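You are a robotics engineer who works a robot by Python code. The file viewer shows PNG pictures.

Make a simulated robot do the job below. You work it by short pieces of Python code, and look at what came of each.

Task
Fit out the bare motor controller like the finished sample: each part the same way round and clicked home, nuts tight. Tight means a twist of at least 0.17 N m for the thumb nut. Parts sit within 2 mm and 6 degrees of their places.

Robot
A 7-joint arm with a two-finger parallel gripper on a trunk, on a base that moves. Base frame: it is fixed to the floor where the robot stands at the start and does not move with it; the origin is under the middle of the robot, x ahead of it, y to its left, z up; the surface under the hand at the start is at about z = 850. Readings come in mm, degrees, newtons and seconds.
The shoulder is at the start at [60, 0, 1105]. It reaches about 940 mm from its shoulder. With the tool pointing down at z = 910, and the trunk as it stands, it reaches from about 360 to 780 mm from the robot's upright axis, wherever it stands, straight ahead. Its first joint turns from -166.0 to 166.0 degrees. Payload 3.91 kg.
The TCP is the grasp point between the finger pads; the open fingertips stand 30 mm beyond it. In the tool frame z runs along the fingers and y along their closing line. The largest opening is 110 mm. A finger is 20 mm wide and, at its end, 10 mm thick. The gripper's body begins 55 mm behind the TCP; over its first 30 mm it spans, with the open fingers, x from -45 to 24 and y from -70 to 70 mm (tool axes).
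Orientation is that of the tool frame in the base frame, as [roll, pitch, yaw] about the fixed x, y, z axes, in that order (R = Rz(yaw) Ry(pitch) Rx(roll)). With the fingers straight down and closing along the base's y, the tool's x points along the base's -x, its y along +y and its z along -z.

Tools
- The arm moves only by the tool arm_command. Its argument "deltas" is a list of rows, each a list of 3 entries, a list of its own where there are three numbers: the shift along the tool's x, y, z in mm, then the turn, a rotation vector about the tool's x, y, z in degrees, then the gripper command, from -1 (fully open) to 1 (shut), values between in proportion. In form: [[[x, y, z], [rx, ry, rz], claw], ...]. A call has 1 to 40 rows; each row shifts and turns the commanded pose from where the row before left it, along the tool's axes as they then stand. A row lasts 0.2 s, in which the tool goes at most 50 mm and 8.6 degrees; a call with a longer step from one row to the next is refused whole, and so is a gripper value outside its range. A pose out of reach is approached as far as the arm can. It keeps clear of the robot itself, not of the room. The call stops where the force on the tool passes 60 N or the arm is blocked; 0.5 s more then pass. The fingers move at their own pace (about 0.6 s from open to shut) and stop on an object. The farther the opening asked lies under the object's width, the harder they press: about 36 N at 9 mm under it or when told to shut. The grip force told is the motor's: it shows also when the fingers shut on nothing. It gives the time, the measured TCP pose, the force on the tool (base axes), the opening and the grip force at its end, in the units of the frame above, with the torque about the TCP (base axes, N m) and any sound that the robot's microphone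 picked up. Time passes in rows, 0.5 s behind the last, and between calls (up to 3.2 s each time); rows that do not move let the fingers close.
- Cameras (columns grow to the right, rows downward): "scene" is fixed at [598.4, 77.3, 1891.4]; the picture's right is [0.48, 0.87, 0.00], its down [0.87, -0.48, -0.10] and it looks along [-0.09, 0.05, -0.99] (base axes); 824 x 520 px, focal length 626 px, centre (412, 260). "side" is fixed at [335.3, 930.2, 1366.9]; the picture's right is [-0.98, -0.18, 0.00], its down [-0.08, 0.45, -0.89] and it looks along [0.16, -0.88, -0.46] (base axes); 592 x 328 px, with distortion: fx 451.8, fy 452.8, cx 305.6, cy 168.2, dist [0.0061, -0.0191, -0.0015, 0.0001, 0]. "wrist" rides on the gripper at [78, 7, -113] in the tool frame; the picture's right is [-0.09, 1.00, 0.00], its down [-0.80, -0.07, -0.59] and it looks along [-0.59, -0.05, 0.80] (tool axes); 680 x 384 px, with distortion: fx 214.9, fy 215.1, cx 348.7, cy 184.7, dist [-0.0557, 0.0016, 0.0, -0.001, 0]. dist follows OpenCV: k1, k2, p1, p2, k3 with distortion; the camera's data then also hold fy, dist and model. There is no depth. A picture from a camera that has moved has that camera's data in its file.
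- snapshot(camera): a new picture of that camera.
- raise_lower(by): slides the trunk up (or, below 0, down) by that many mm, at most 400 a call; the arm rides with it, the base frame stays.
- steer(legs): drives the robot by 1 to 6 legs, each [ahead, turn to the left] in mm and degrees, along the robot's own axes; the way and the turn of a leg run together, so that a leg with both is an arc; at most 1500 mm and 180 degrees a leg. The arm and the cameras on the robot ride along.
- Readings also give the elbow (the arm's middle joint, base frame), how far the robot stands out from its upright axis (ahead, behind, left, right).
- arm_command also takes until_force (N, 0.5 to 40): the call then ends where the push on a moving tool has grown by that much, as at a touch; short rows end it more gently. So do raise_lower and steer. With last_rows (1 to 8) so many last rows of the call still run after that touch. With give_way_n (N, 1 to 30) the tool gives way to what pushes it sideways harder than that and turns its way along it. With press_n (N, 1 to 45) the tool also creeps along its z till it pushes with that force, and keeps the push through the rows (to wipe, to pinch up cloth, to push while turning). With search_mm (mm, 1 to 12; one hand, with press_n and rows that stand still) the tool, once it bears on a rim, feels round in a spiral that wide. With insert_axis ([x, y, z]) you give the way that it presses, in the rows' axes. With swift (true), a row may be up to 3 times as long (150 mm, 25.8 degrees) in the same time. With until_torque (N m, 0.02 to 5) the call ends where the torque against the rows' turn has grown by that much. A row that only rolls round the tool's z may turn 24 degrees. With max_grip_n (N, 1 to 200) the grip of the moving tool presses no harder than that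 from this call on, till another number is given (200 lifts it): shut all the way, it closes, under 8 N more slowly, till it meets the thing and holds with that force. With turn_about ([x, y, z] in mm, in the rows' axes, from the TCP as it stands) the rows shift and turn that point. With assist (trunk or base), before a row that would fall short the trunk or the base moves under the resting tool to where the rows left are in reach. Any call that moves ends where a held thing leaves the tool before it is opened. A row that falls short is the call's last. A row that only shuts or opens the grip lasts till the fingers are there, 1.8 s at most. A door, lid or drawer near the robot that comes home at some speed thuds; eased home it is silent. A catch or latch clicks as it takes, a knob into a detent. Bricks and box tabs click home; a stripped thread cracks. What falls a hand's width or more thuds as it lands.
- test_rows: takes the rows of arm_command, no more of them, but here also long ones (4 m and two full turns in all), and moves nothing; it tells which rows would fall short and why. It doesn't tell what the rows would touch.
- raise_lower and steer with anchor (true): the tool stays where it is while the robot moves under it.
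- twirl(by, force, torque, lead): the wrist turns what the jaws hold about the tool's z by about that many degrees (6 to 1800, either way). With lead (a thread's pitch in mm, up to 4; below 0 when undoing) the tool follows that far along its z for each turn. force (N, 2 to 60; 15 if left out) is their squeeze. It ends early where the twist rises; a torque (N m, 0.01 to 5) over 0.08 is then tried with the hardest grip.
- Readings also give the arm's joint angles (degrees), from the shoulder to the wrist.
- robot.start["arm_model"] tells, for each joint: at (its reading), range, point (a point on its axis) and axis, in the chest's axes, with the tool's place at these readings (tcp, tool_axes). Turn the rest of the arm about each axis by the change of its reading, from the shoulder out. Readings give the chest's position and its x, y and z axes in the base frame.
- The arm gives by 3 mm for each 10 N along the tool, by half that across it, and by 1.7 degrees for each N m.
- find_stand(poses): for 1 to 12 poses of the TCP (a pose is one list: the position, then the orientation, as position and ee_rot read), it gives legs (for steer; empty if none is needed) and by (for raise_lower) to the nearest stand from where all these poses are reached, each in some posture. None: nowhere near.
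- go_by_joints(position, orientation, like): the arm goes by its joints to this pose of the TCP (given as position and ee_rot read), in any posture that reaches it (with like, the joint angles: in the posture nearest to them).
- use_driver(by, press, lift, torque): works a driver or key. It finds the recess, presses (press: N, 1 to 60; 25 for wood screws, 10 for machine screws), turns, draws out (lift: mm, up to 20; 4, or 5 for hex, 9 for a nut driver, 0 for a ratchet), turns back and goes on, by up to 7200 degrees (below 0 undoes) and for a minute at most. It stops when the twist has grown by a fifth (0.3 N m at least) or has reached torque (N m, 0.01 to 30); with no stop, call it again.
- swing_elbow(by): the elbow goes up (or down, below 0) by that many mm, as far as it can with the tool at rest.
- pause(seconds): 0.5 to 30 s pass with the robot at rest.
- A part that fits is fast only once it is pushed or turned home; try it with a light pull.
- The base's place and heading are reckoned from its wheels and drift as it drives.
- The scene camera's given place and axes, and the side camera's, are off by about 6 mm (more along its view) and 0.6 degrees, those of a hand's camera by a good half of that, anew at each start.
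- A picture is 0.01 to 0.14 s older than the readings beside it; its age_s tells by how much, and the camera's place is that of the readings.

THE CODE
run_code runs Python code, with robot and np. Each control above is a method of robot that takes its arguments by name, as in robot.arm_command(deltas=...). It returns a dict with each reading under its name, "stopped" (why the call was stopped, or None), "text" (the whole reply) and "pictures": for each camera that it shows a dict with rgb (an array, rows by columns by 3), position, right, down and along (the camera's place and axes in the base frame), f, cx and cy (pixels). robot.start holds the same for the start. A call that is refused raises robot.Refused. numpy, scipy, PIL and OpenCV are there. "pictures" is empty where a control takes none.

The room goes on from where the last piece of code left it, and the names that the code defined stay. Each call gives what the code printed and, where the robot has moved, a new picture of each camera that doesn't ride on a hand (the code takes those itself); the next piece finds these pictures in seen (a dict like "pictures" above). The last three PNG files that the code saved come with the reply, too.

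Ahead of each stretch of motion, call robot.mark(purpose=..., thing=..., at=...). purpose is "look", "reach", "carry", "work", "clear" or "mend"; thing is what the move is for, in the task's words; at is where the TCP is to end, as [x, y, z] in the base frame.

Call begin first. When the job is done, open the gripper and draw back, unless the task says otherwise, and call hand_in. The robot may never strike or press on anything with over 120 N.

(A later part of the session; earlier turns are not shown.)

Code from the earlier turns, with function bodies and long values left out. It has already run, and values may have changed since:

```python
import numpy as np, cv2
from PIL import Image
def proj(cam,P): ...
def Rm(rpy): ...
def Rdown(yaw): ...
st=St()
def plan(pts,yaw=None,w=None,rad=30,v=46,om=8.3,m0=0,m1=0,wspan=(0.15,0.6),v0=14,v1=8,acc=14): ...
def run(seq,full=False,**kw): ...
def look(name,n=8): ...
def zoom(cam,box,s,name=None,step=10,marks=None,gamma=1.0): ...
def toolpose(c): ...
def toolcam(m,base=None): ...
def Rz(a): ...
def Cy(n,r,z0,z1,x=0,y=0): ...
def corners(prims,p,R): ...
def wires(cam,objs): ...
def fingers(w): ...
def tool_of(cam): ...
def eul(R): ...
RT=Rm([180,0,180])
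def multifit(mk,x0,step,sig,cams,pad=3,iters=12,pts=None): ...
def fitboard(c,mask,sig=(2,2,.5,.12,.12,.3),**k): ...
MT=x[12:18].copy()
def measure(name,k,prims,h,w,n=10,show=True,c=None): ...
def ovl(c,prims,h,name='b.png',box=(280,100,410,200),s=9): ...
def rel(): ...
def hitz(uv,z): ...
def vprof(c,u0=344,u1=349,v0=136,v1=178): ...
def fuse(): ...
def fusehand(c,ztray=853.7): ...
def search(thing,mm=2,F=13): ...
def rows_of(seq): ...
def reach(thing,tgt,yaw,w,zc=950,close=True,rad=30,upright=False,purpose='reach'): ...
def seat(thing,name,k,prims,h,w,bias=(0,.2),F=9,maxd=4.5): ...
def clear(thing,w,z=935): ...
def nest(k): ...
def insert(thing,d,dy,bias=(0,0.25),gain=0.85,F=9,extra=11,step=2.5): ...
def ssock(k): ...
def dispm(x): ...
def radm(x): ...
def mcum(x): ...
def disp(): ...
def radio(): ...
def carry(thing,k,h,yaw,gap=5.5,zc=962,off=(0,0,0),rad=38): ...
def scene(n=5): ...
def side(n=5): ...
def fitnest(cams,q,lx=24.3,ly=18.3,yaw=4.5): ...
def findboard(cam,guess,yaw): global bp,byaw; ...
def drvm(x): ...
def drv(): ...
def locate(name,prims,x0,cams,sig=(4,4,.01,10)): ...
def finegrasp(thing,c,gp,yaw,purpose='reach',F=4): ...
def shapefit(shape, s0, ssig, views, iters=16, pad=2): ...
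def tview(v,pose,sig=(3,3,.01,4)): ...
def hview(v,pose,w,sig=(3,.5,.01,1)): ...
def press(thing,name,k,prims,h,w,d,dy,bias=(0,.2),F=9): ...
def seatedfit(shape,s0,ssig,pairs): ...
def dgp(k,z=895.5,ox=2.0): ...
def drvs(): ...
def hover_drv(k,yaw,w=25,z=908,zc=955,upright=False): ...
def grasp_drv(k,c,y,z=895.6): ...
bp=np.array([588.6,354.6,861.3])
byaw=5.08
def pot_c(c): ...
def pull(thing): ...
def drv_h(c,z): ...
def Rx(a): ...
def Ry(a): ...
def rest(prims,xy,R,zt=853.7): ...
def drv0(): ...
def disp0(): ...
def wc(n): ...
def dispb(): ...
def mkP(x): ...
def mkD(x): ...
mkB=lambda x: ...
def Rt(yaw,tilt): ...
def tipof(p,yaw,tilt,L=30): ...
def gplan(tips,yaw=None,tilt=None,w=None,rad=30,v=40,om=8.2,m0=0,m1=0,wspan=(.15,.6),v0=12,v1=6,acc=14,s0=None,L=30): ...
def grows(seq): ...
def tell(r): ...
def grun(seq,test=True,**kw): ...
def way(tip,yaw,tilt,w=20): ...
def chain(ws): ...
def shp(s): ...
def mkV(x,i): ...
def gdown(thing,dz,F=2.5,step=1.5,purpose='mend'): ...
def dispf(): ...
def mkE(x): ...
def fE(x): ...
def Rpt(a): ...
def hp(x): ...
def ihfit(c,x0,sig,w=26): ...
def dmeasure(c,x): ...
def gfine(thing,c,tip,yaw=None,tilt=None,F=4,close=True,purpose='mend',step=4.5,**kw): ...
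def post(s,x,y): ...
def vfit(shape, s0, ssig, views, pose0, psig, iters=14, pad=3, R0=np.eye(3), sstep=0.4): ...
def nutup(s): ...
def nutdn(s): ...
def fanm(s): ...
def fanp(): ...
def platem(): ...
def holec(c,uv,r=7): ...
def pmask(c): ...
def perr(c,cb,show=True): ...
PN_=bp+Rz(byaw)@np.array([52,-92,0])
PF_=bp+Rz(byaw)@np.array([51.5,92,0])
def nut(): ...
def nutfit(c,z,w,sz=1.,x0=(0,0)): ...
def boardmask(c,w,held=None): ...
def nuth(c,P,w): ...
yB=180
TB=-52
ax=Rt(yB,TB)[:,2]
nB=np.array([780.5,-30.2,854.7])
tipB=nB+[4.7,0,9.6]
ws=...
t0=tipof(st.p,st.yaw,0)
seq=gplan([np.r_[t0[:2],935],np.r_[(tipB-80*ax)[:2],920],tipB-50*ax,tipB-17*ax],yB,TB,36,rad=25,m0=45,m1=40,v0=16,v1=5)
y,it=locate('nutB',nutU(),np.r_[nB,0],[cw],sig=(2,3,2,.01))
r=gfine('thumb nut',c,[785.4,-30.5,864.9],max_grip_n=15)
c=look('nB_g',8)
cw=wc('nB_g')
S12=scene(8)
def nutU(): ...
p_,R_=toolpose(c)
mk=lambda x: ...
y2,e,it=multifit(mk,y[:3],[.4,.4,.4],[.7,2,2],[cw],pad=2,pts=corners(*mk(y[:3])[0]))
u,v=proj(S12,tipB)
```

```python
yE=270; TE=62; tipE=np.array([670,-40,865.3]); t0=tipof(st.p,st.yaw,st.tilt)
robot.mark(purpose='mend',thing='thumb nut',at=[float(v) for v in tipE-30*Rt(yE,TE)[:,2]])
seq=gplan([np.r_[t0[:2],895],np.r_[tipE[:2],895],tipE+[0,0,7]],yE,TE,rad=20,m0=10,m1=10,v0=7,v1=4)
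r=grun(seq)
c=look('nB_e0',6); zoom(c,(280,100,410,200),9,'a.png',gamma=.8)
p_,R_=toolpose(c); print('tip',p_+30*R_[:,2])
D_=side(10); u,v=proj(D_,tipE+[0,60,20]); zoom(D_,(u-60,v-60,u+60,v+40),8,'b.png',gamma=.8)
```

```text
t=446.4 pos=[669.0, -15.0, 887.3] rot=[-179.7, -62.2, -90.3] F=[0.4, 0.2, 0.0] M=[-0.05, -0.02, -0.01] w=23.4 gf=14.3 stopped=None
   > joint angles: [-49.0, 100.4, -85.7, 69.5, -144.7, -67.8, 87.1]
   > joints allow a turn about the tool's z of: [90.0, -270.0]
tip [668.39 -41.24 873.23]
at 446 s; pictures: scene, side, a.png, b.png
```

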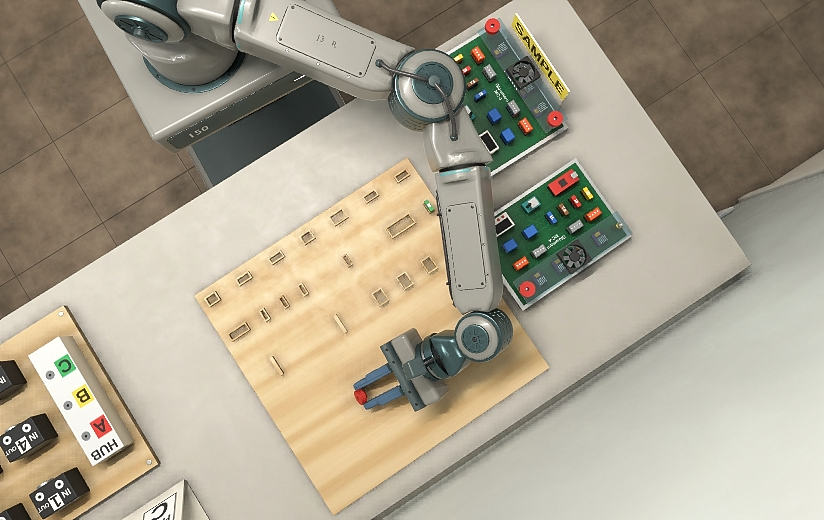

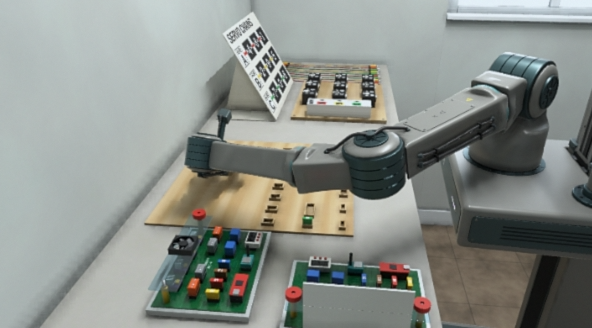

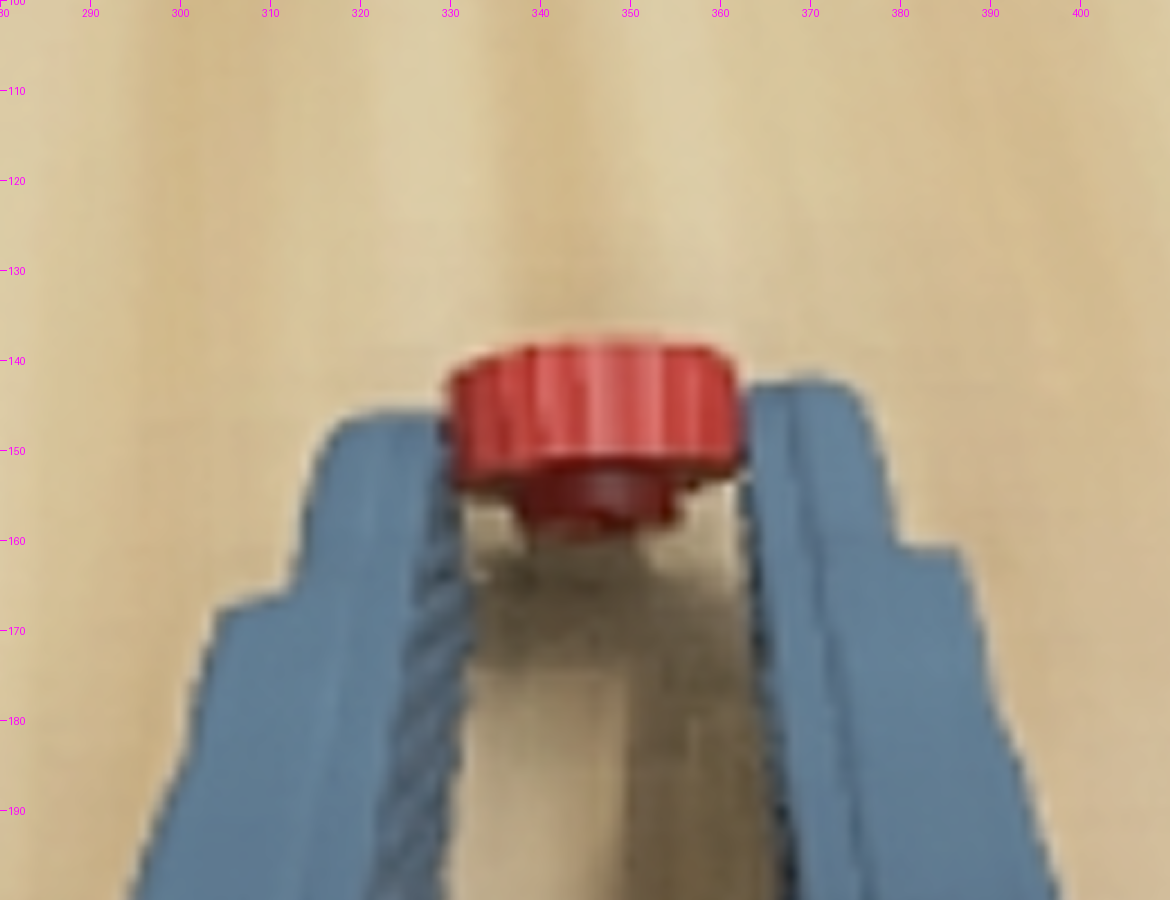

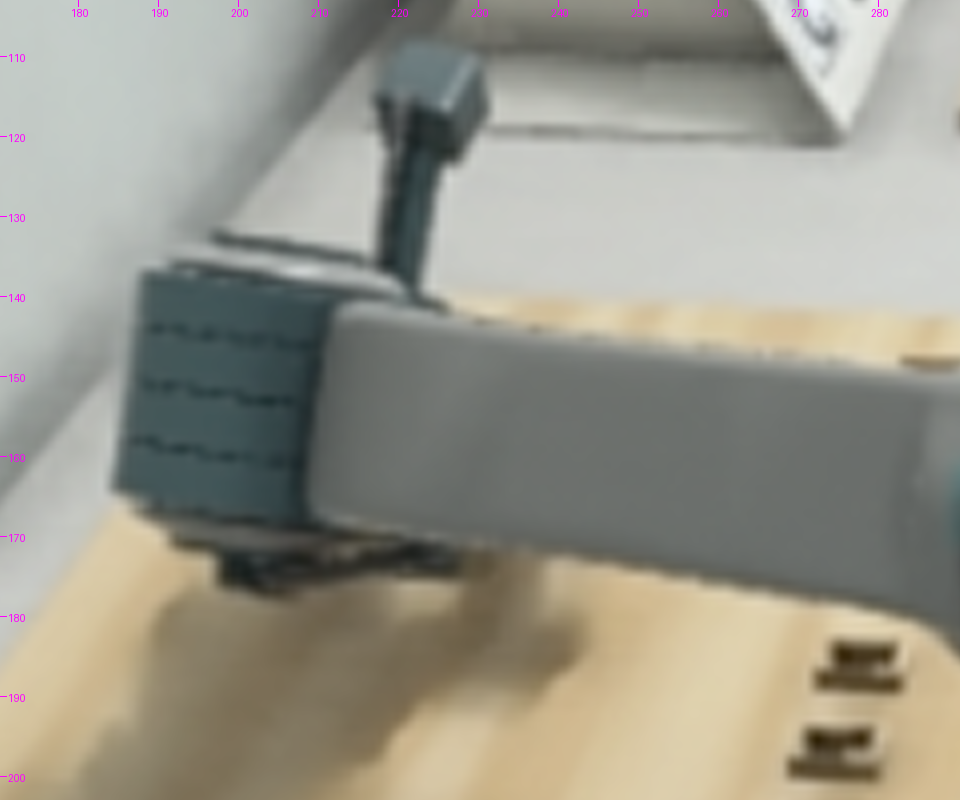

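```python
print(st.r['elbow']); print(robot.start['arm_model'])
```

```text
[334.1, 255.7, 1035.0]
{'at': [9.06, -3.75, 8.56, 115.76, 0.6, 67.94, -0.74], 'range': [[-164.0, 164.0], [-84.0, 118.0], [-147.0, 147.0], [2.0, 147.0], [-164.0, 164.0], [-115.0, 115.0], [-172.0, 172.0]], 'point': [[60.0, -0.1, -159.9], [60.0, -0.1, 0.1], [52.6, 1.1, 113.8], [73.2, 3.5, 381.7], [191.2, 2.3, 374.7], [411.7, -0.5, 285.3], [411.7, -0.5, 215.3]], 'axis': [[0.0, 0.0001, -1.0], [0.1575, 0.9875, 0.0001], [-0.0645, 0.0102, 0.9979], [0.0091, 0.9999, -0.0096], [0.9267, -0.012, -0.3755], [0.013, 0.9999, 0.0], [0.0, 0.0, -1.0]], 'slides': [False, False, False, False, False, False, False], 'tcp': [411.7, -0.5, 80.3], 'tool_axes': [[-1.0, 0.0001, 0.0], [0.0001, 1.0, 0.0], [0.0, 0.0, -1.0]]}
at 446 s; pictures: none, as the robot has not moved
```

```python
r=gdown('thumb nut',9.3,F=2.0)
p_=np.array(r['position']); print('tip z',p_[2]+30*Rm(r['ee_rot'])[2,2])
if r['stopped']: st.p[2]+=0.5
r=grun([(st.p.copy(),st.yaw,st.tilt,30)]*2)
c=look('nB_e1',6); zoom(c,(280,100,410,200),9,'a.png',gamma=.8)
S_=scene(6); u,v=proj(S_,tipE); zoom(S_,(u-25,v-25,u+25,v+25),12,'b.png')
```

```text
t=448.6 pos=[669.4, -13.9, 878.8] rot=[-179.8, -62.1, -90.3] F=[-0.1, -0.1, 0.4] M=[-0.03, 0.01, 0.0] w=23.4 gf=14.1 stopped=stopped in row 7: the force on the tool changed by as much as was asked; the commanded pose now lies on the row's line, as far along as the tool got
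   > joint angles: [-48.5, 101.1, -85.5, 68.3, -144.5, -68.1, 87.9]
   > joints allow a turn about the tool's z of: [90.0, -270.0]
   > stopped in row 7: the force on the tool changed by as much as was asked; the commanded pose now lies on the row's line, as far along as the tool got
sank 8.5
tip z 864.7621910958395
t=449.4 pos=[669.3, -13.4, 878.8] rot=[-179.9, -62.3, -90.3] F=[-0.1, -0.7, 0.1] M=[0.0, -0.02, -0.02] w=30.3 gf=0.0 stopped=None
   > mean force: [-0.1, 0.09, 0.48]
   > joint angles: [-48.5, 101.1, -85.5, 68.4, -144.5, -68.1, 87.9]
   > joints allow a turn about the tool's z of: [90.0, -270.0]
at 449 s; pictures: scene, side, a.png, b.png
```

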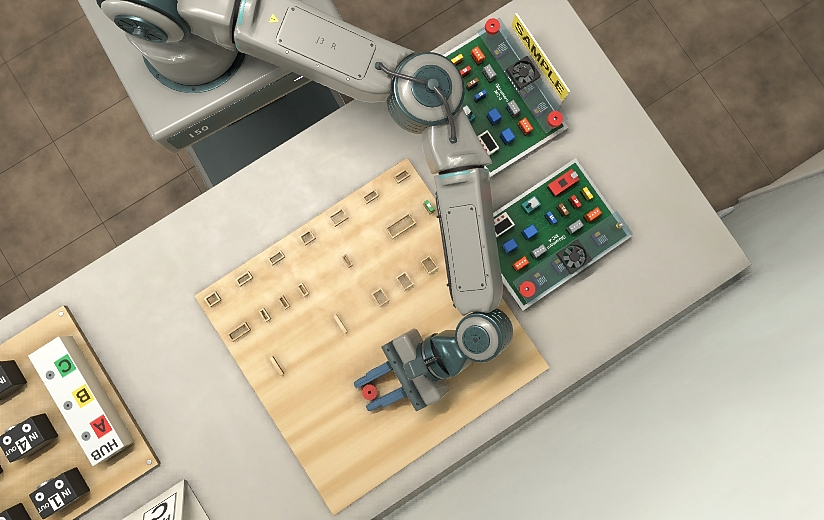

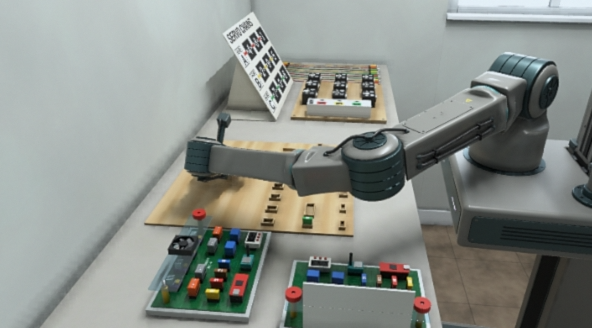

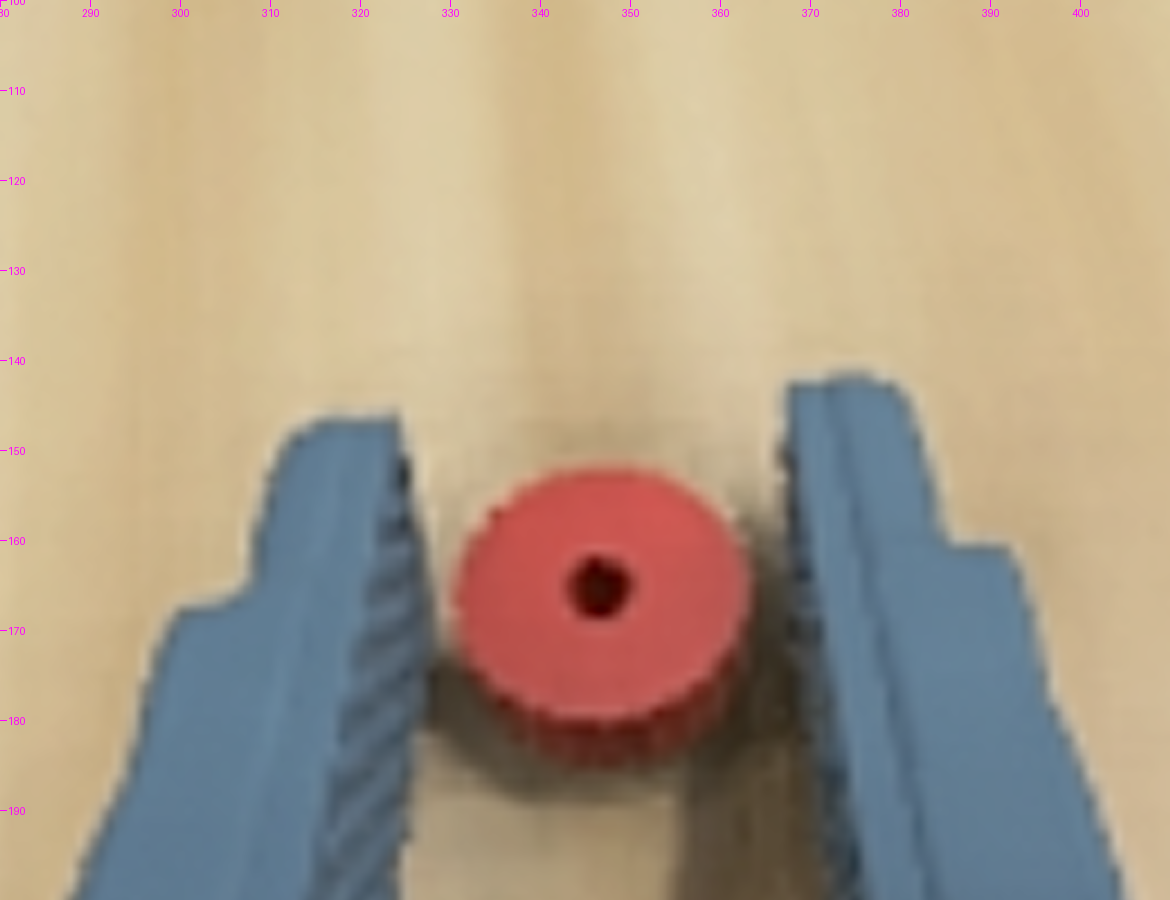

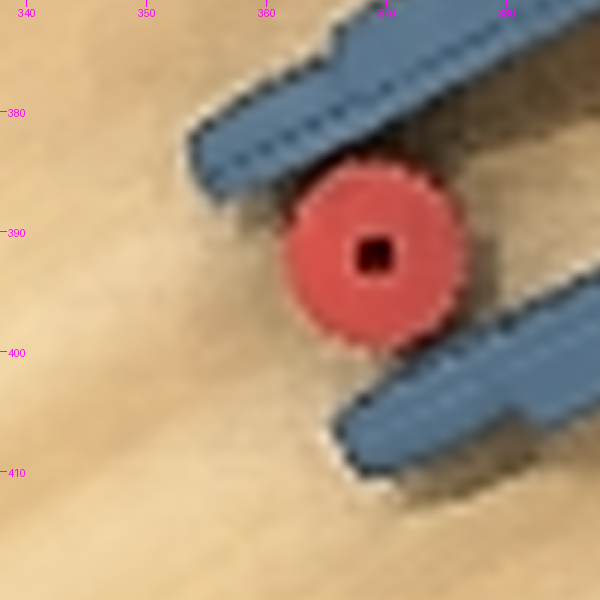

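```python
y,it=locate('nutB',nut(),[669,-27,854.7,0],[S_,wc('nB_e1')],sig=(4,4,1,.01))
robot.mark(purpose='reach',thing='thumb nut',at=[float(y[0]),float(y[1]),889.8])
t0=tipof(st.p,st.yaw,st.tilt); t1=np.r_[y[:2],873]; n=9
seq=[way(t0+[0,0,4],st.yaw,st.tilt,44)]
for i in range(1,n+1):
    k=i/n; seq.append(way(t0+[0,0,4]+(t1-t0-[0,0,4])*k+[0,0,7*np.sin(np.pi*k)],270+20*k,62*(1-k),44 if i<n else 38))
r=grun(seq,max_grip_n=200); print(r['elbow'])
c=look('nB_h2',10); cw=wc('nB_h2')
y,it=locate('nutB',nut(),y,[cw],sig=(4,4,1,.01))
zoom(c,(280,100,410,200),9,'a.png',gamma=.8,marks=wires(cw,[(nut(),y[:3],np.eye(3))]))
print(toolpose(c)[0],eul(toolpose(c)[1]))
```

```text
nutB [669.2  -28.14 858.28   0.  ] 15.3
t=451.9 pos=[669.5, -26.3, 904.9] rot=[179.6, -0.3, -70.1] F=[-0.2, 0.1, 0.5] M=[-0.06, 0.04, 0.01] w=38.2 gf=0.0 stopped=None
   > joint angles: [-28.2, 66.6, -56.7, 79.4, -122.7, -65.0, 33.7]
   > joints allow a turn about the tool's z of: [140.0, -230.0]
[387.4, 139.9, 1236.9]
nutB [671.53 -29.61 858.98   0.  ] 9.1
[669.55 -26.53 903.76] [179.61  -0.25 -70.03]
at 452 s; pictures: scene, side, a.png
```

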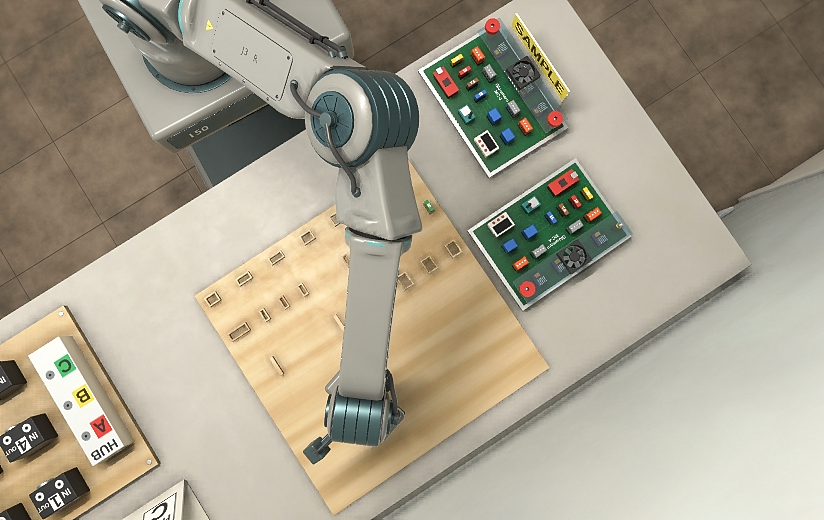

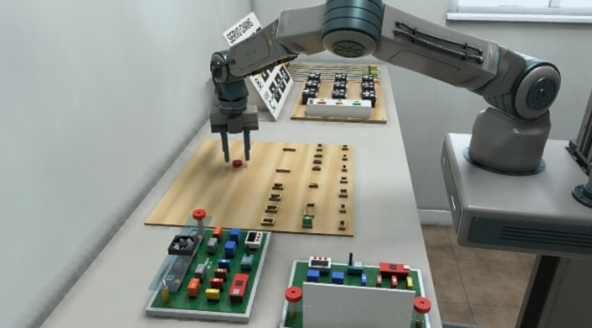

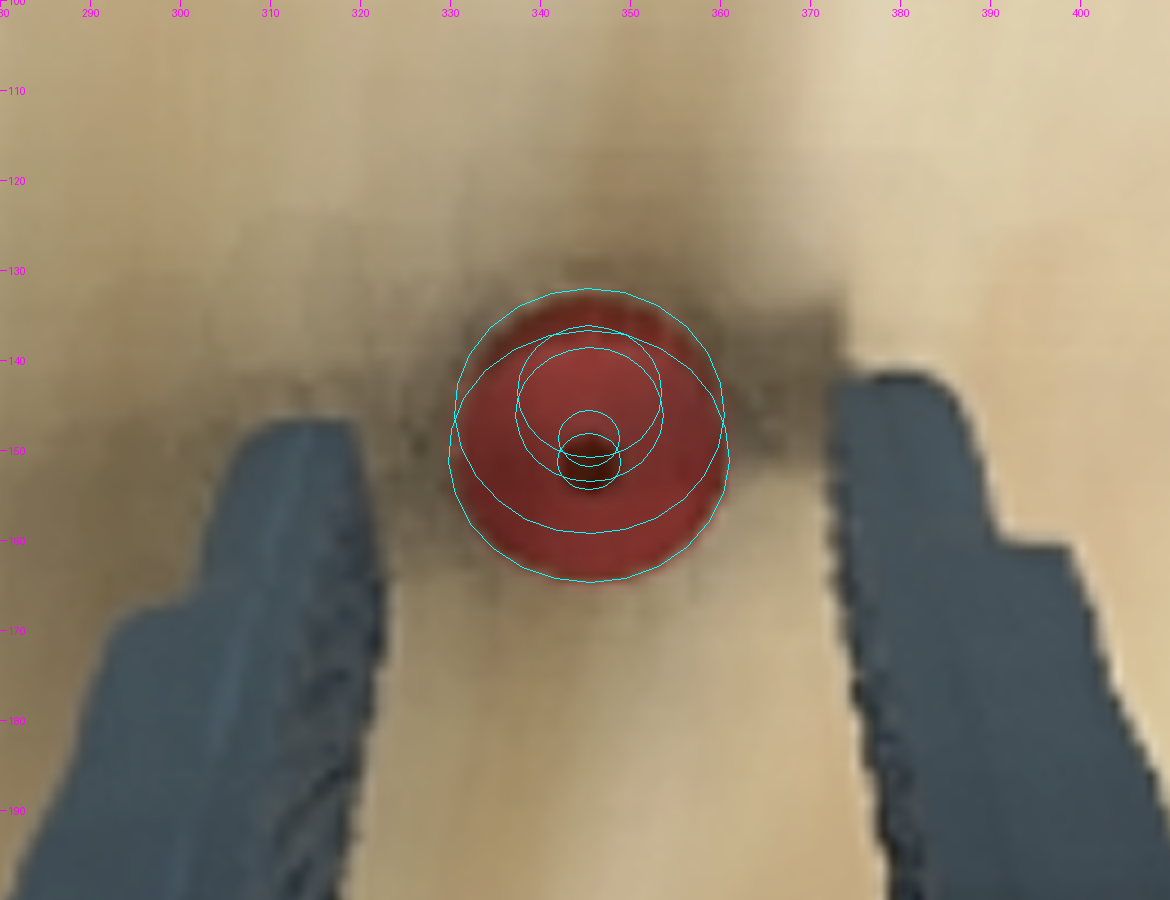

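```python
y,it=locate('nutB',nut(),[670.5,-27.5,854.7,0],[cw],sig=(4,4,.3,.01))
for y0,y1 in ((330,230),(370,220),(290,200)):
    ws=[way([y[0],y[1],860],290,0),way([y[0],y[1],935],290,0),way([PF_[0],PF_[1],935],y0,0),way([PF_[0],PF_[1],908],y0,0),way([PF_[0],PF_[1],898],y1,0)]
    print(y0,y1,robot.test_rows(deltas=grows(chain(ws)))['text'])
for ex in (3,6):
    P=PF_+ex*np.array([.785,.62,0]); print(ex,robot.test_rows(deltas=grows(chain([way([y[0],y[1],935],290,0),way([P[0],P[1],935],330,0),way([P[0],P[1],898],330,0)])))['text'])
```

```text
nutB [670.93 -27.44 855.19   0.  ] 10.0
330 230 every row is in reach
370 220 every row is in reach
290 200 would fall short: row 9 (row 9: joint 7 at its end (1 is at the shoulder); short by 2.0 mm and 12.0 degrees; another posture of the arm reaches the last pose; with assist the robot looks for a place from which the rows are in reach)
3 would fall short: row 4 (row 4: the arm is stretched; short by 3.0 mm and 0.0 degrees; another posture of the arm reaches the last pose; with assist the robot looks for a place from which the rows are in reach)
6 would fall short: row 4 (row 4: the arm is stretched; short by 8.0 mm and 1.0 degrees; another posture of the arm reaches the last pose; with assist the robot looks for a place from which the rows are in reach)
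at 452 s; pictures: scene, side
```

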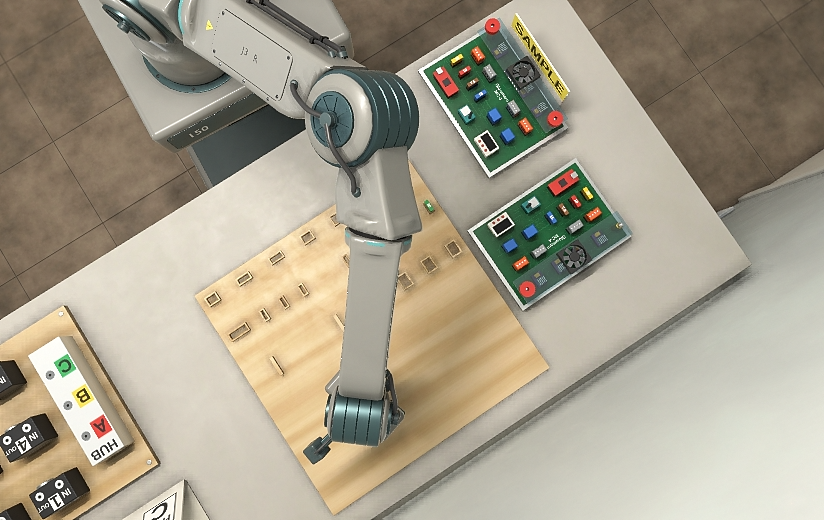

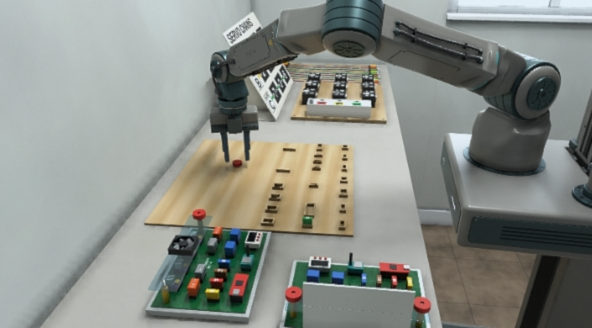

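```python
r=gfine('thumb nut',c,[y[0],y[1],y[2]+5.0],close=False,purpose='reach')
c=look('nB_g0',10)
p_,R_=toolpose(c); print(p_)
for sz in (.01,2): h,e,it=nutfit(c,p_[2]-y[2],38,sz); print(h,e)
ovl(c,nut(),h,'a.png')
```

```text
t=453.1 pos=[669.5, -28.2, 890.3] rot=[179.7, -0.2, -70.1] F=[-1.0, -0.7, 0.2] M=[0.03, 0.01, -0.02] w=38.2 gf=0.0 stopped=None
   > joint angles: [-27.6, 67.7, -55.9, 79.1, -122.0, -64.1, 33.4]
   > joints allow a turn about the tool's z of: [140.0, -230.0]
[670.03 -28.66 890.23]
[ 0.53 -0.38 35.04  0.    0.    0.  ] 10.100290987773636
[ 5.07 -0.11 28.31  0.   -0.    0.  ] 8.705722457961647
at 453 s; pictures: scene, side, a.png
```

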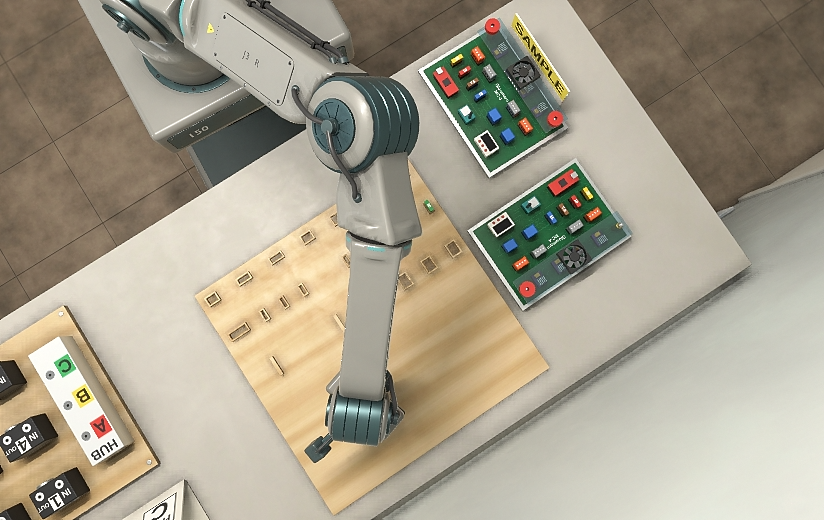

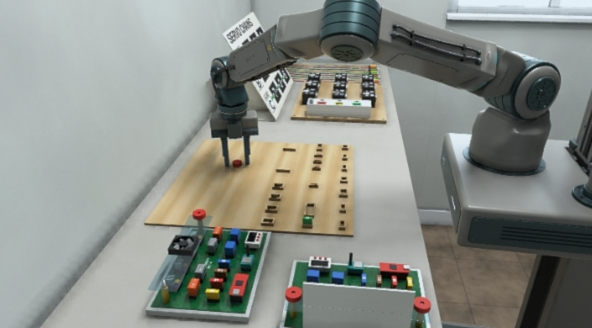

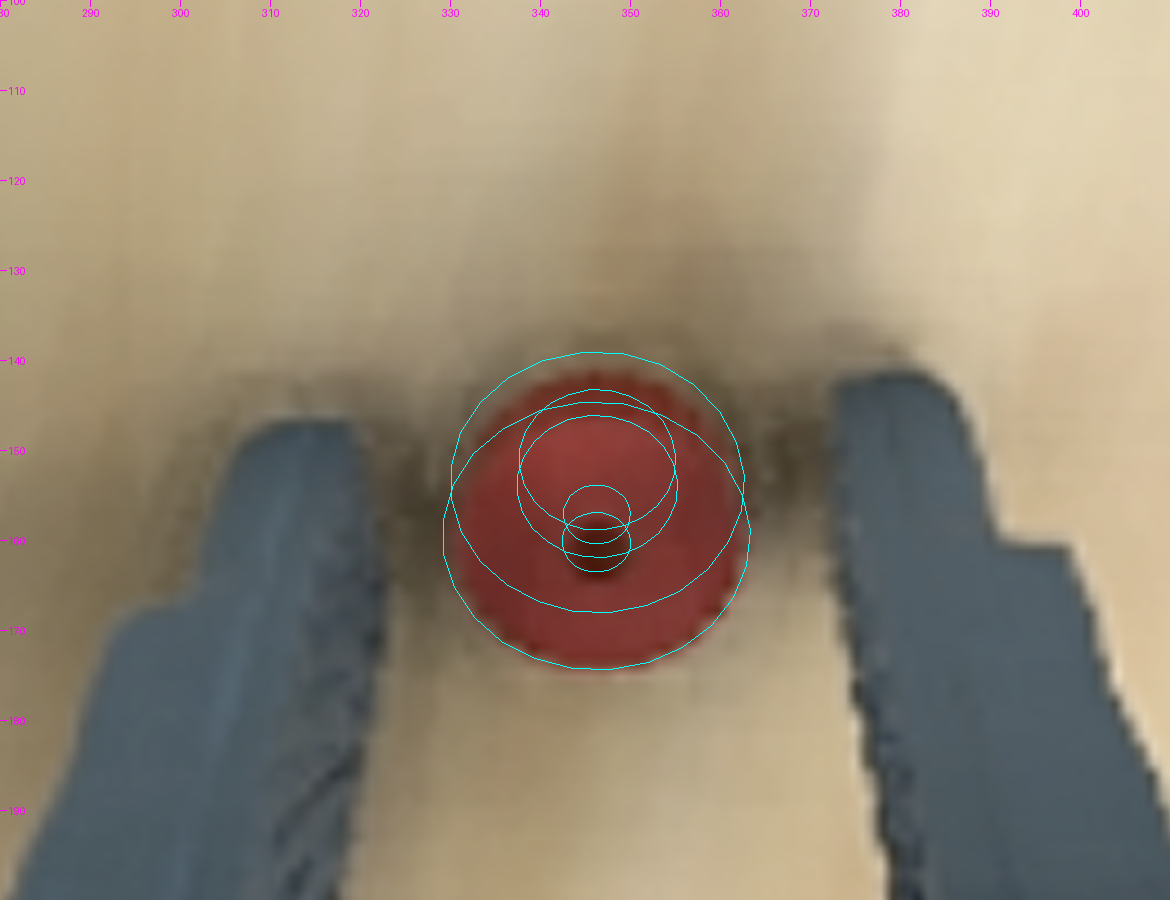

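```python
robot.mark(purpose='reach',thing='thumb nut',at=[float(v) for v in st.p])
pa=st.p+Rdown(st.yaw)@np.array([0.35,0,0])
r=run([(pa,st.yaw,st.w),(pa,st.yaw,0)])
assert 21<r['gripper_width']<24.5
tN=PF_+[0,0,43.5+5.5+35]
robot.mark(purpose='carry',thing='thumb nut',at=[float(v) for v in tN-[0,0,7]])
r=run(plan([[st.p[0],st.p[1],930]],v0=8,v1=10))
b0=np.array(r['robot x, y, heading']); p0=np.array(r['position'])
r=robot.steer(legs=[[25,0]],until_force=10); st.r=r; print(r['text'])
```

```text
t=453.9 pos=[669.7, -28.3, 890.3] rot=[179.7, -0.2, -70.1] F=[-0.5, 0.1, 0.0] M=[0.02, 0.01, 0.01] w=22.3 gf=35.9 stopped=None
   > joints allow a turn about the tool's z of: [140.0, -230.0]
t=454.8 pos=[670.7, -27.5, 932.9] rot=[179.7, -0.2, -70.1] F=[0.3, 0.2, 0.9] M=[0.0, -0.01, 0.03] w=22.3 gf=35.9 stopped=None
   > joints allow a turn about the tool's z of: [140.0, -230.0]
clock: 456.1
position: [693.7, -28.4, 931.9]
ee_rot: [179.7, -0.2, -70.1]
force: [0.0, -0.9, -0.4]
moment: [0.03, -0.04, 0.01]
gripper_width: 22.3
finger_force: 36.1
joint angles: [-28.5, 64.4, -58.0, 79.1, -124.3, -67.3, 34.4]
elbow: [409.0, 139.9, 1251.0]
trunk travel left (down, up): [-551.0, 59.0]
robot x, y, heading: [25.5, 0.4, 0.1]
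stands out: [730.0, 250.0, 258.0, 258.0]
chest position: [23.7, 1.8, 1105.6]
chest axes: [[1.0, 0.0037, 0.0003], [-0.0037, 1.0, -0.0001], [-0.0003, 0.0001, 1.0]]
at 456 s; pictures: scene, side
```

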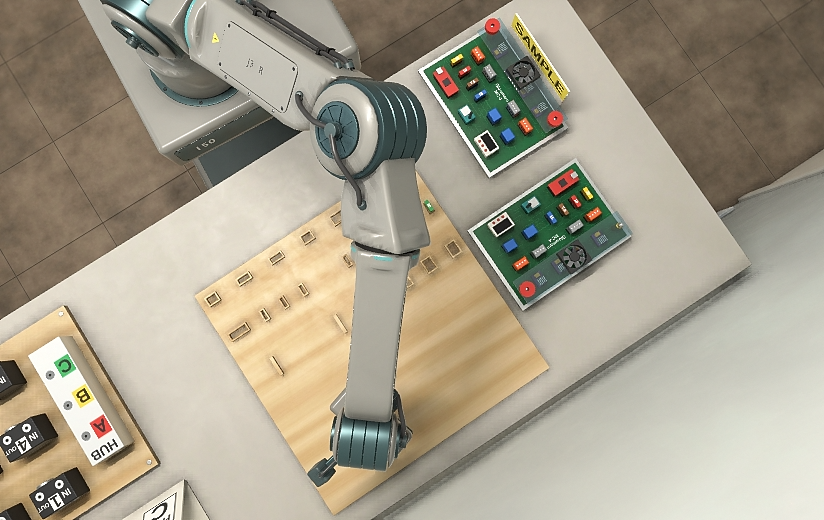

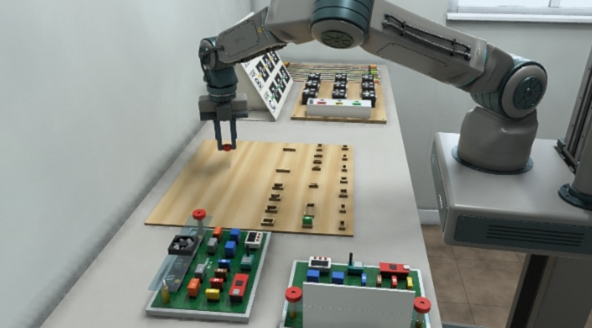

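```python
st.p=st.p+[23.2,0,0]
robot.mark(purpose='carry',thing='thumb nut',at=[float(v) for v in tN-[0,0,7]])
seq=plan([[st.p[0]-8,st.p[1]+60,963],[tN[0],tN[1],963],tN],320,rad=22,v0=12,v1=4,m0=10,m1=18)
tx=robot.test_rows(deltas=rows_of(seq))['text']; assert 'every row' in tx,tx
r=run(seq); print(r['elbow'],r['joint angles'])
c=look('nB_s',12)
h,e,it=nutfit(c,35,24,.01); print(h,e); hN=h.copy()
cb,obs,res=fitboard(c,boardmask(c,24,h),sig=(3,3,.7,.12,.12,.3)); print(list(obs))
p,R=tool_of(cb); print('to stud',PF_+[0,0,43.5]-(p+R@h[:3]))
zoom(c,(280,100,410,200),9,'a.png',gamma=.8,marks=wires(cb,[(post([4.7,31,2.0,43.5],51.5,92),bp,Rz(byaw))])+wires(toolcam(MT),[(nut()[:1],h[:3],RT)]))
Image.fromarray(c['rgb'][:260]).resize((1360,520),Image.BICUBIC).save('b.png')
```

```text
t=459.2 pos=[631.9, 451.8, 944.9] rot=[179.7, 0.3, -40.5] F=[-0.1, 0.1, -0.2] M=[0.0, 0.01, -0.03] w=22.3 gf=35.7 stopped=None
   > joints allow a turn about the tool's z of: [110.0, -240.0]
[323.6, 285.1, 1188.7] [-54.5, 74.5, -53.2, 40.0, -128.4, -80.8, 63.6]
[-0.3  -0.27 35.    0.   -0.    0.  ] 9.964638099763636
board: n 9 rms px 0.25 max 0.57 tool [631.08 450.54 944.94] [179.7    0.28 -40.04] | readings [631.63 451.6  945.02] [179.64   0.27 -40.44] | cmd (array([631.75, 450.8 , 945.3 ]), 320.0)
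['disp', 'radio', 'mcu', 'rel1', 'rel2', 'f15', 'f75', 'f10', 'f20']
to stud [ 0.98 -0.11 -5.13]
at 459 s; pictures: scene, side, a.png, b.png
```

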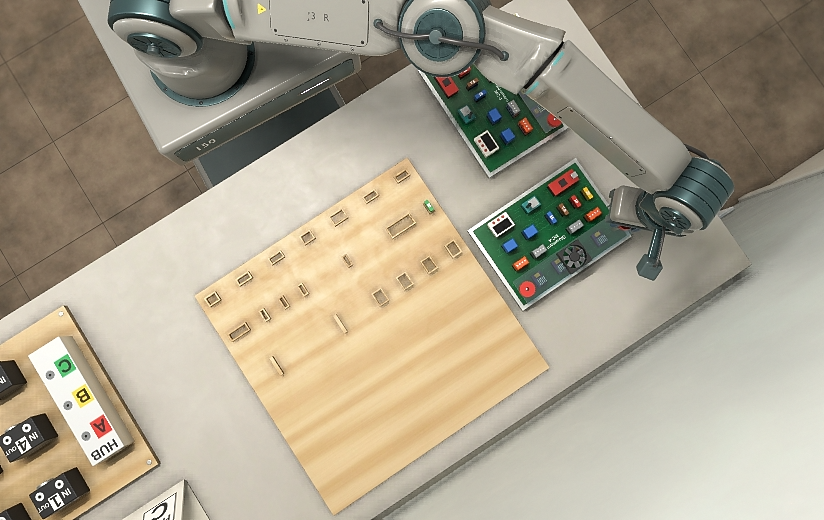

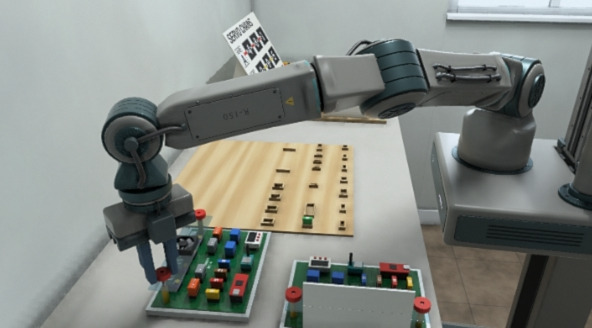

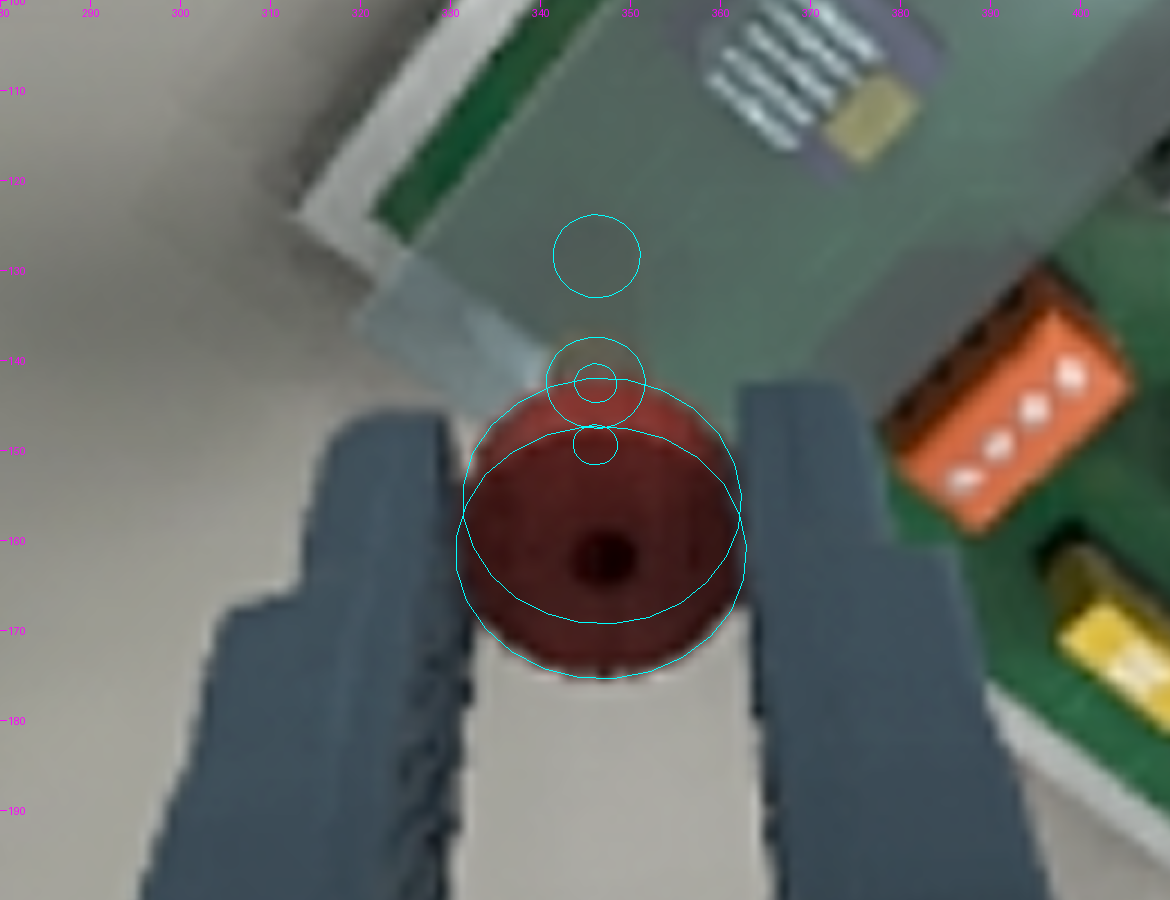

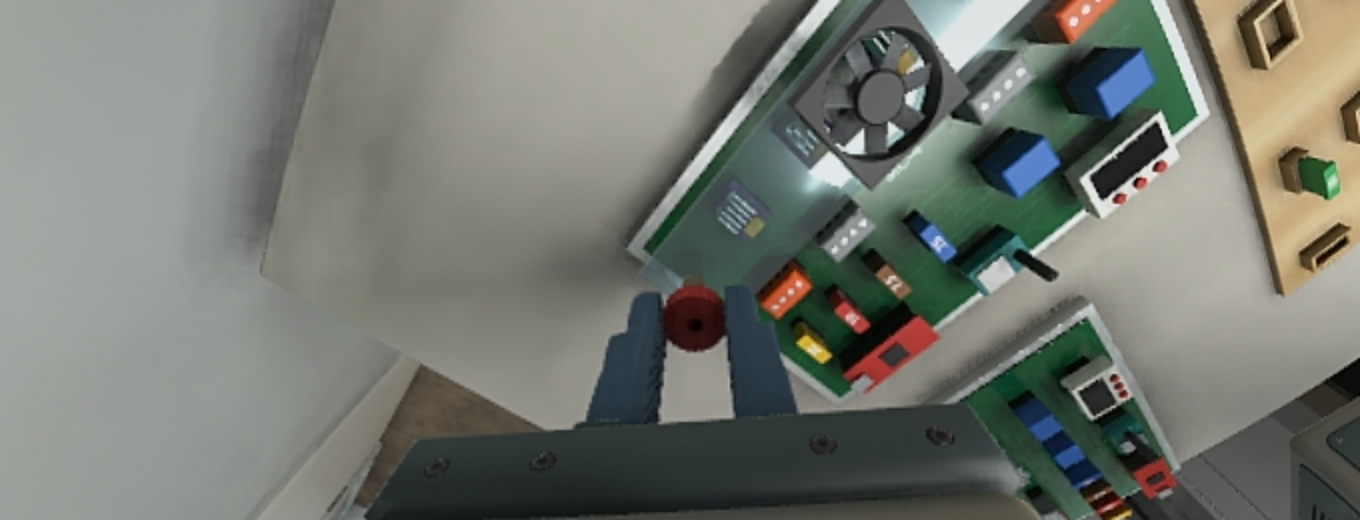

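```python
robot.mark(purpose='work',thing='thumb nut',at=[float(v) for v in st.p+[.9,-.1,-12]])
pa=st.p+[0.9,-0.1,-0.8]
seq=[(pa,st.yaw,0)]+[(pa-[0,0,1.5*i],st.yaw,0) for i in range(1,12)]
zr=st.r['position'][2]; r=run(seq,until_force=3)
if r['stopped']: st.p[2]=r['position'][2]-0.3*max(0,r['force'][2])
print('sank',zr-r['position'][2])
c=look('nB_t',12)
cb,obs,res=fitboard(c,boardmask(c,24,hN),sig=(3,3,.7,.12,.12,.3))
p,R=tool_of(cb); dN=PF_+[0,0,43.5]-(p+R@hN[:3]); print('to stud',dN)
zoom(c,(280,100,410,200),9,'a.png',gamma=.8,marks=wires(cb,[(post([4.7,31,2.0,43.5],51.5,92),bp,Rz(byaw))])[:1])
D_=side(16); u,v=proj(D_,PF_+[0,0,45]); zoom(D_,(u-25,v-25,u+25,v+25),16,'b.png',gamma=.8)
```

```text
t=461.5 pos=[633.4, 451.0, 934.0] rot=[179.5, 0.2, -40.3] F=[-0.1, -0.9, 0.1] M=[-0.05, 0.02, -0.03] w=22.3 gf=36.0 stopped=stopped in row 9: the force on the tool changed by as much as was asked; the commanded pose now lies on the row's line, as far along as the tool got
   > joints allow a turn about the tool's z of: [110.0, -240.0]
   > stopped in row 9: the force on the tool changed by as much as was asked; the commanded pose now lies on the row's line, as far along as the tool got
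sank 10.899999999999977
board: n 9 rms px 0.28 max 0.65 tool [632.59 449.8  933.79] [179.55   0.2  -40.13] | readings [633.84 451.59 934.06] [179.49   0.2  -40.35] | cmd (array([632.65, 450.7 , 933.97]), 320.0)
to stud [-0.51  0.73  6.01]
at 462 s; pictures: scene, side, a.png, b.png
```

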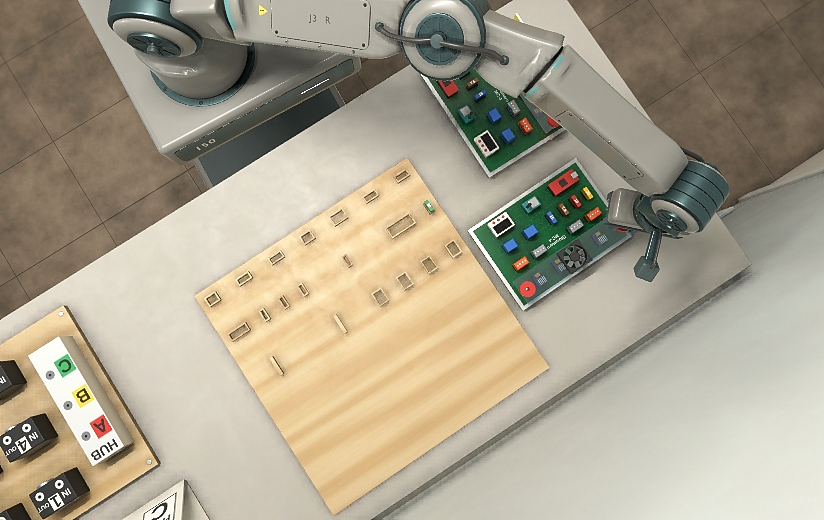

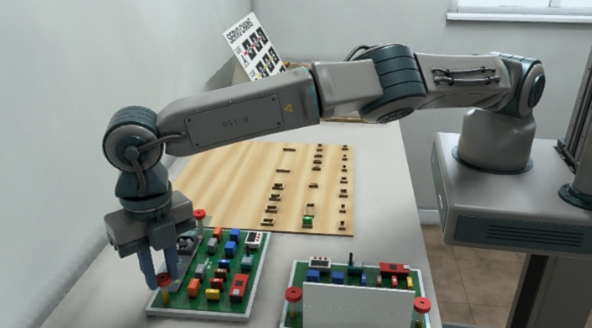

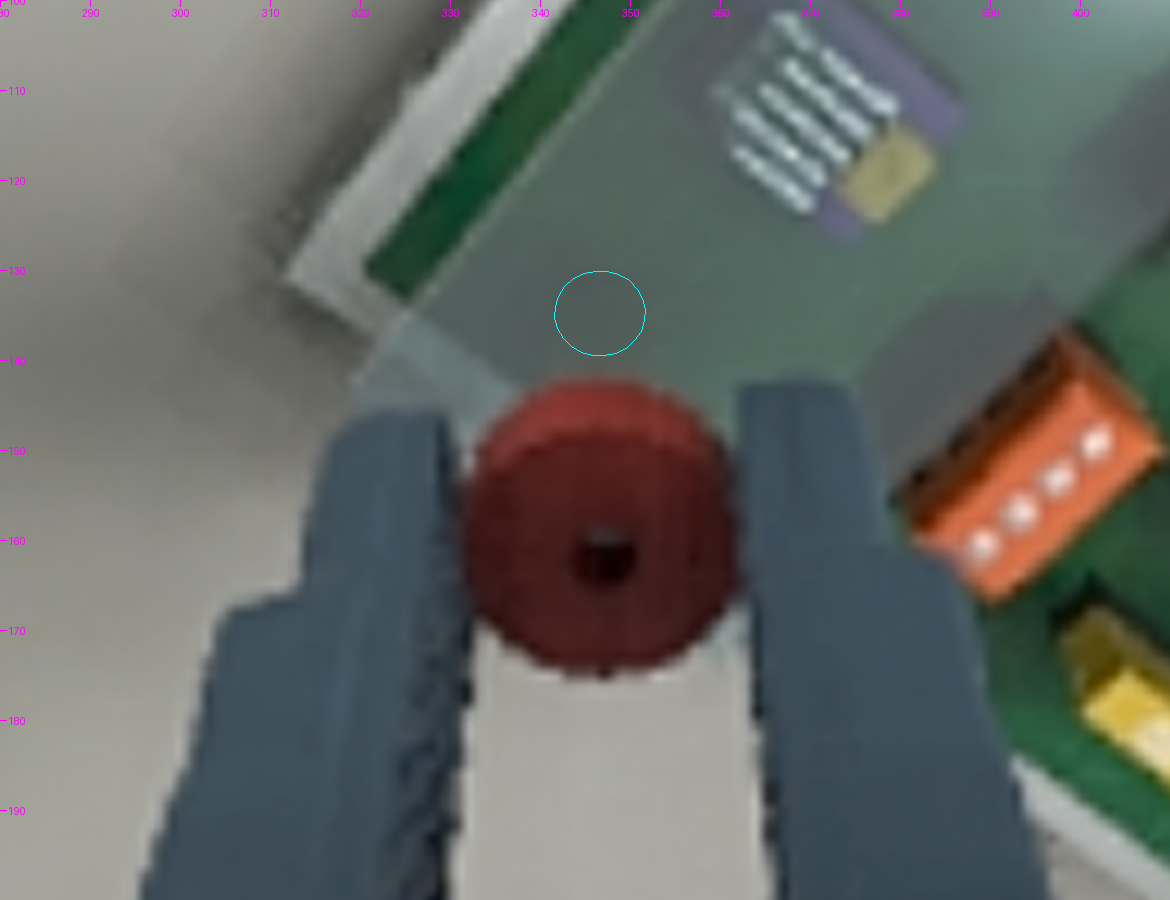

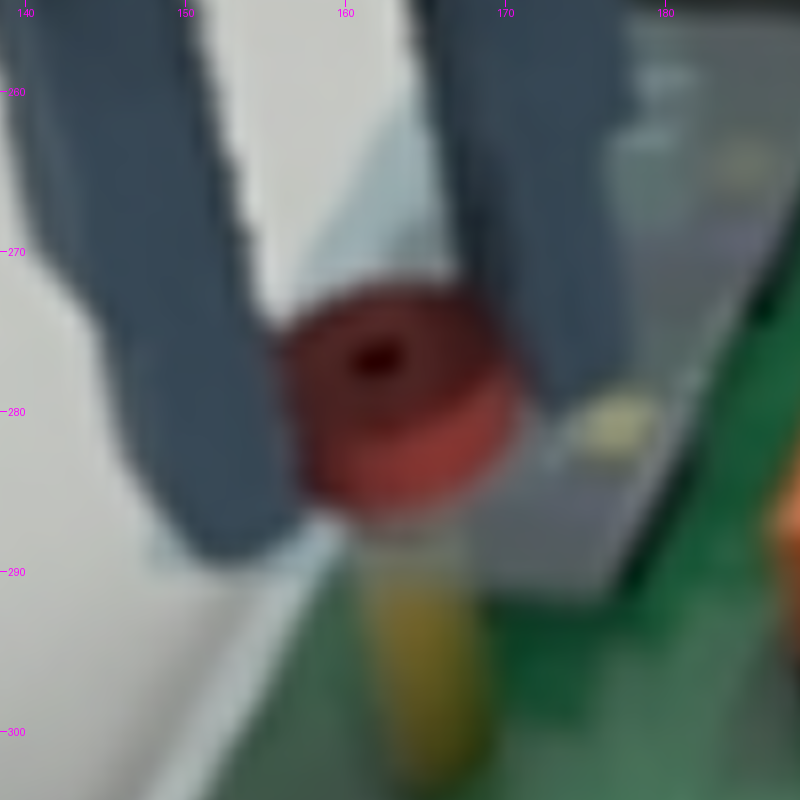

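```python
robot.mark(purpose='work',thing='thumb nut',at=[float(v) for v in st.p+[-.3,.4,-4]])
pa=st.p+[-0.3,0.4,0]
seq=[(pa,st.yaw,0)]+[(pa,st.yaw-18*i,0) for i in range(1,6)]
r=run(seq,press_n=4,until_torque=0.12)
c=look('nB_t2',10); x,p,R=nuth(c,PF_,24)
print('tool axis - stud',(p+R@np.array([0,0,30]))[:2]-PF_[:2])
if not r['stopped'] and x[2]<38.5:
    r=robot.twirl(by=1800,force=15,torque=0.24,lead=0.7); st.r=r; print(r['text'])
    c=look('nB_w',12); x,p,R=nuth(c,PF_,r['gripper_width'])
zoom(c,(280,100,410,200),9,'a.png',gamma=.8)
```

```text
t=463.3 pos=[632.5, 451.8, 934.6] rot=[179.8, -0.5, -130.1] F=[-1.7, -3.9, 1.6] M=[-0.01, 0.01, 0.03] w=22.2 gf=36.1 stopped=None
   > joints allow a turn about the tool's z of: [20.0, -330.0]
tool [631.16 450.43 934.3 ] [ 179.79   -0.54 -129.6 ] nut foot [ 0.   -0.   36.96] top 50.3 6.2509704058595625 4
tool axis - stud [-0.86 -0.51]
clock: 524.8
position: [633.5, 453.5, 931.3]
ee_rot: [179.7, -0.8, -131.0]
force: [0.0, 0.4, 0.3]
mean force: [0.0, -0.24, 0.19]
moment: [0.0, -0.02, -0.02]
gripper_width: 35.5
finger_force: 0.0
joint angles: [-56.6, 80.8, -69.9, 38.7, -111.5, -85.8, 151.7]
elbow: [319.4, 297.8, 1155.3]
trunk travel left (down, up): [-551.0, 59.0]
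robot x, y, heading: [25.4, 0.4, 0.1]
stands out: [670.0, 250.0, 505.0, 258.0]
chest position: [24.0, 2.0, 1105.6]
chest axes: [[1.0, 0.0039, -0.0001], [-0.0039, 1.0, -0.0003], [0.0001, 0.0003, 1.0]]
fingers rolled: 1080.0
strokes: 7
tool [632.3  451.04 932.08] [ 179.76   -0.81 -130.5 ] nut foot [-0.02  0.02 34.52] top 47.8 8.046193614772376 4
at 525 s; pictures: scene, side, a.png
```

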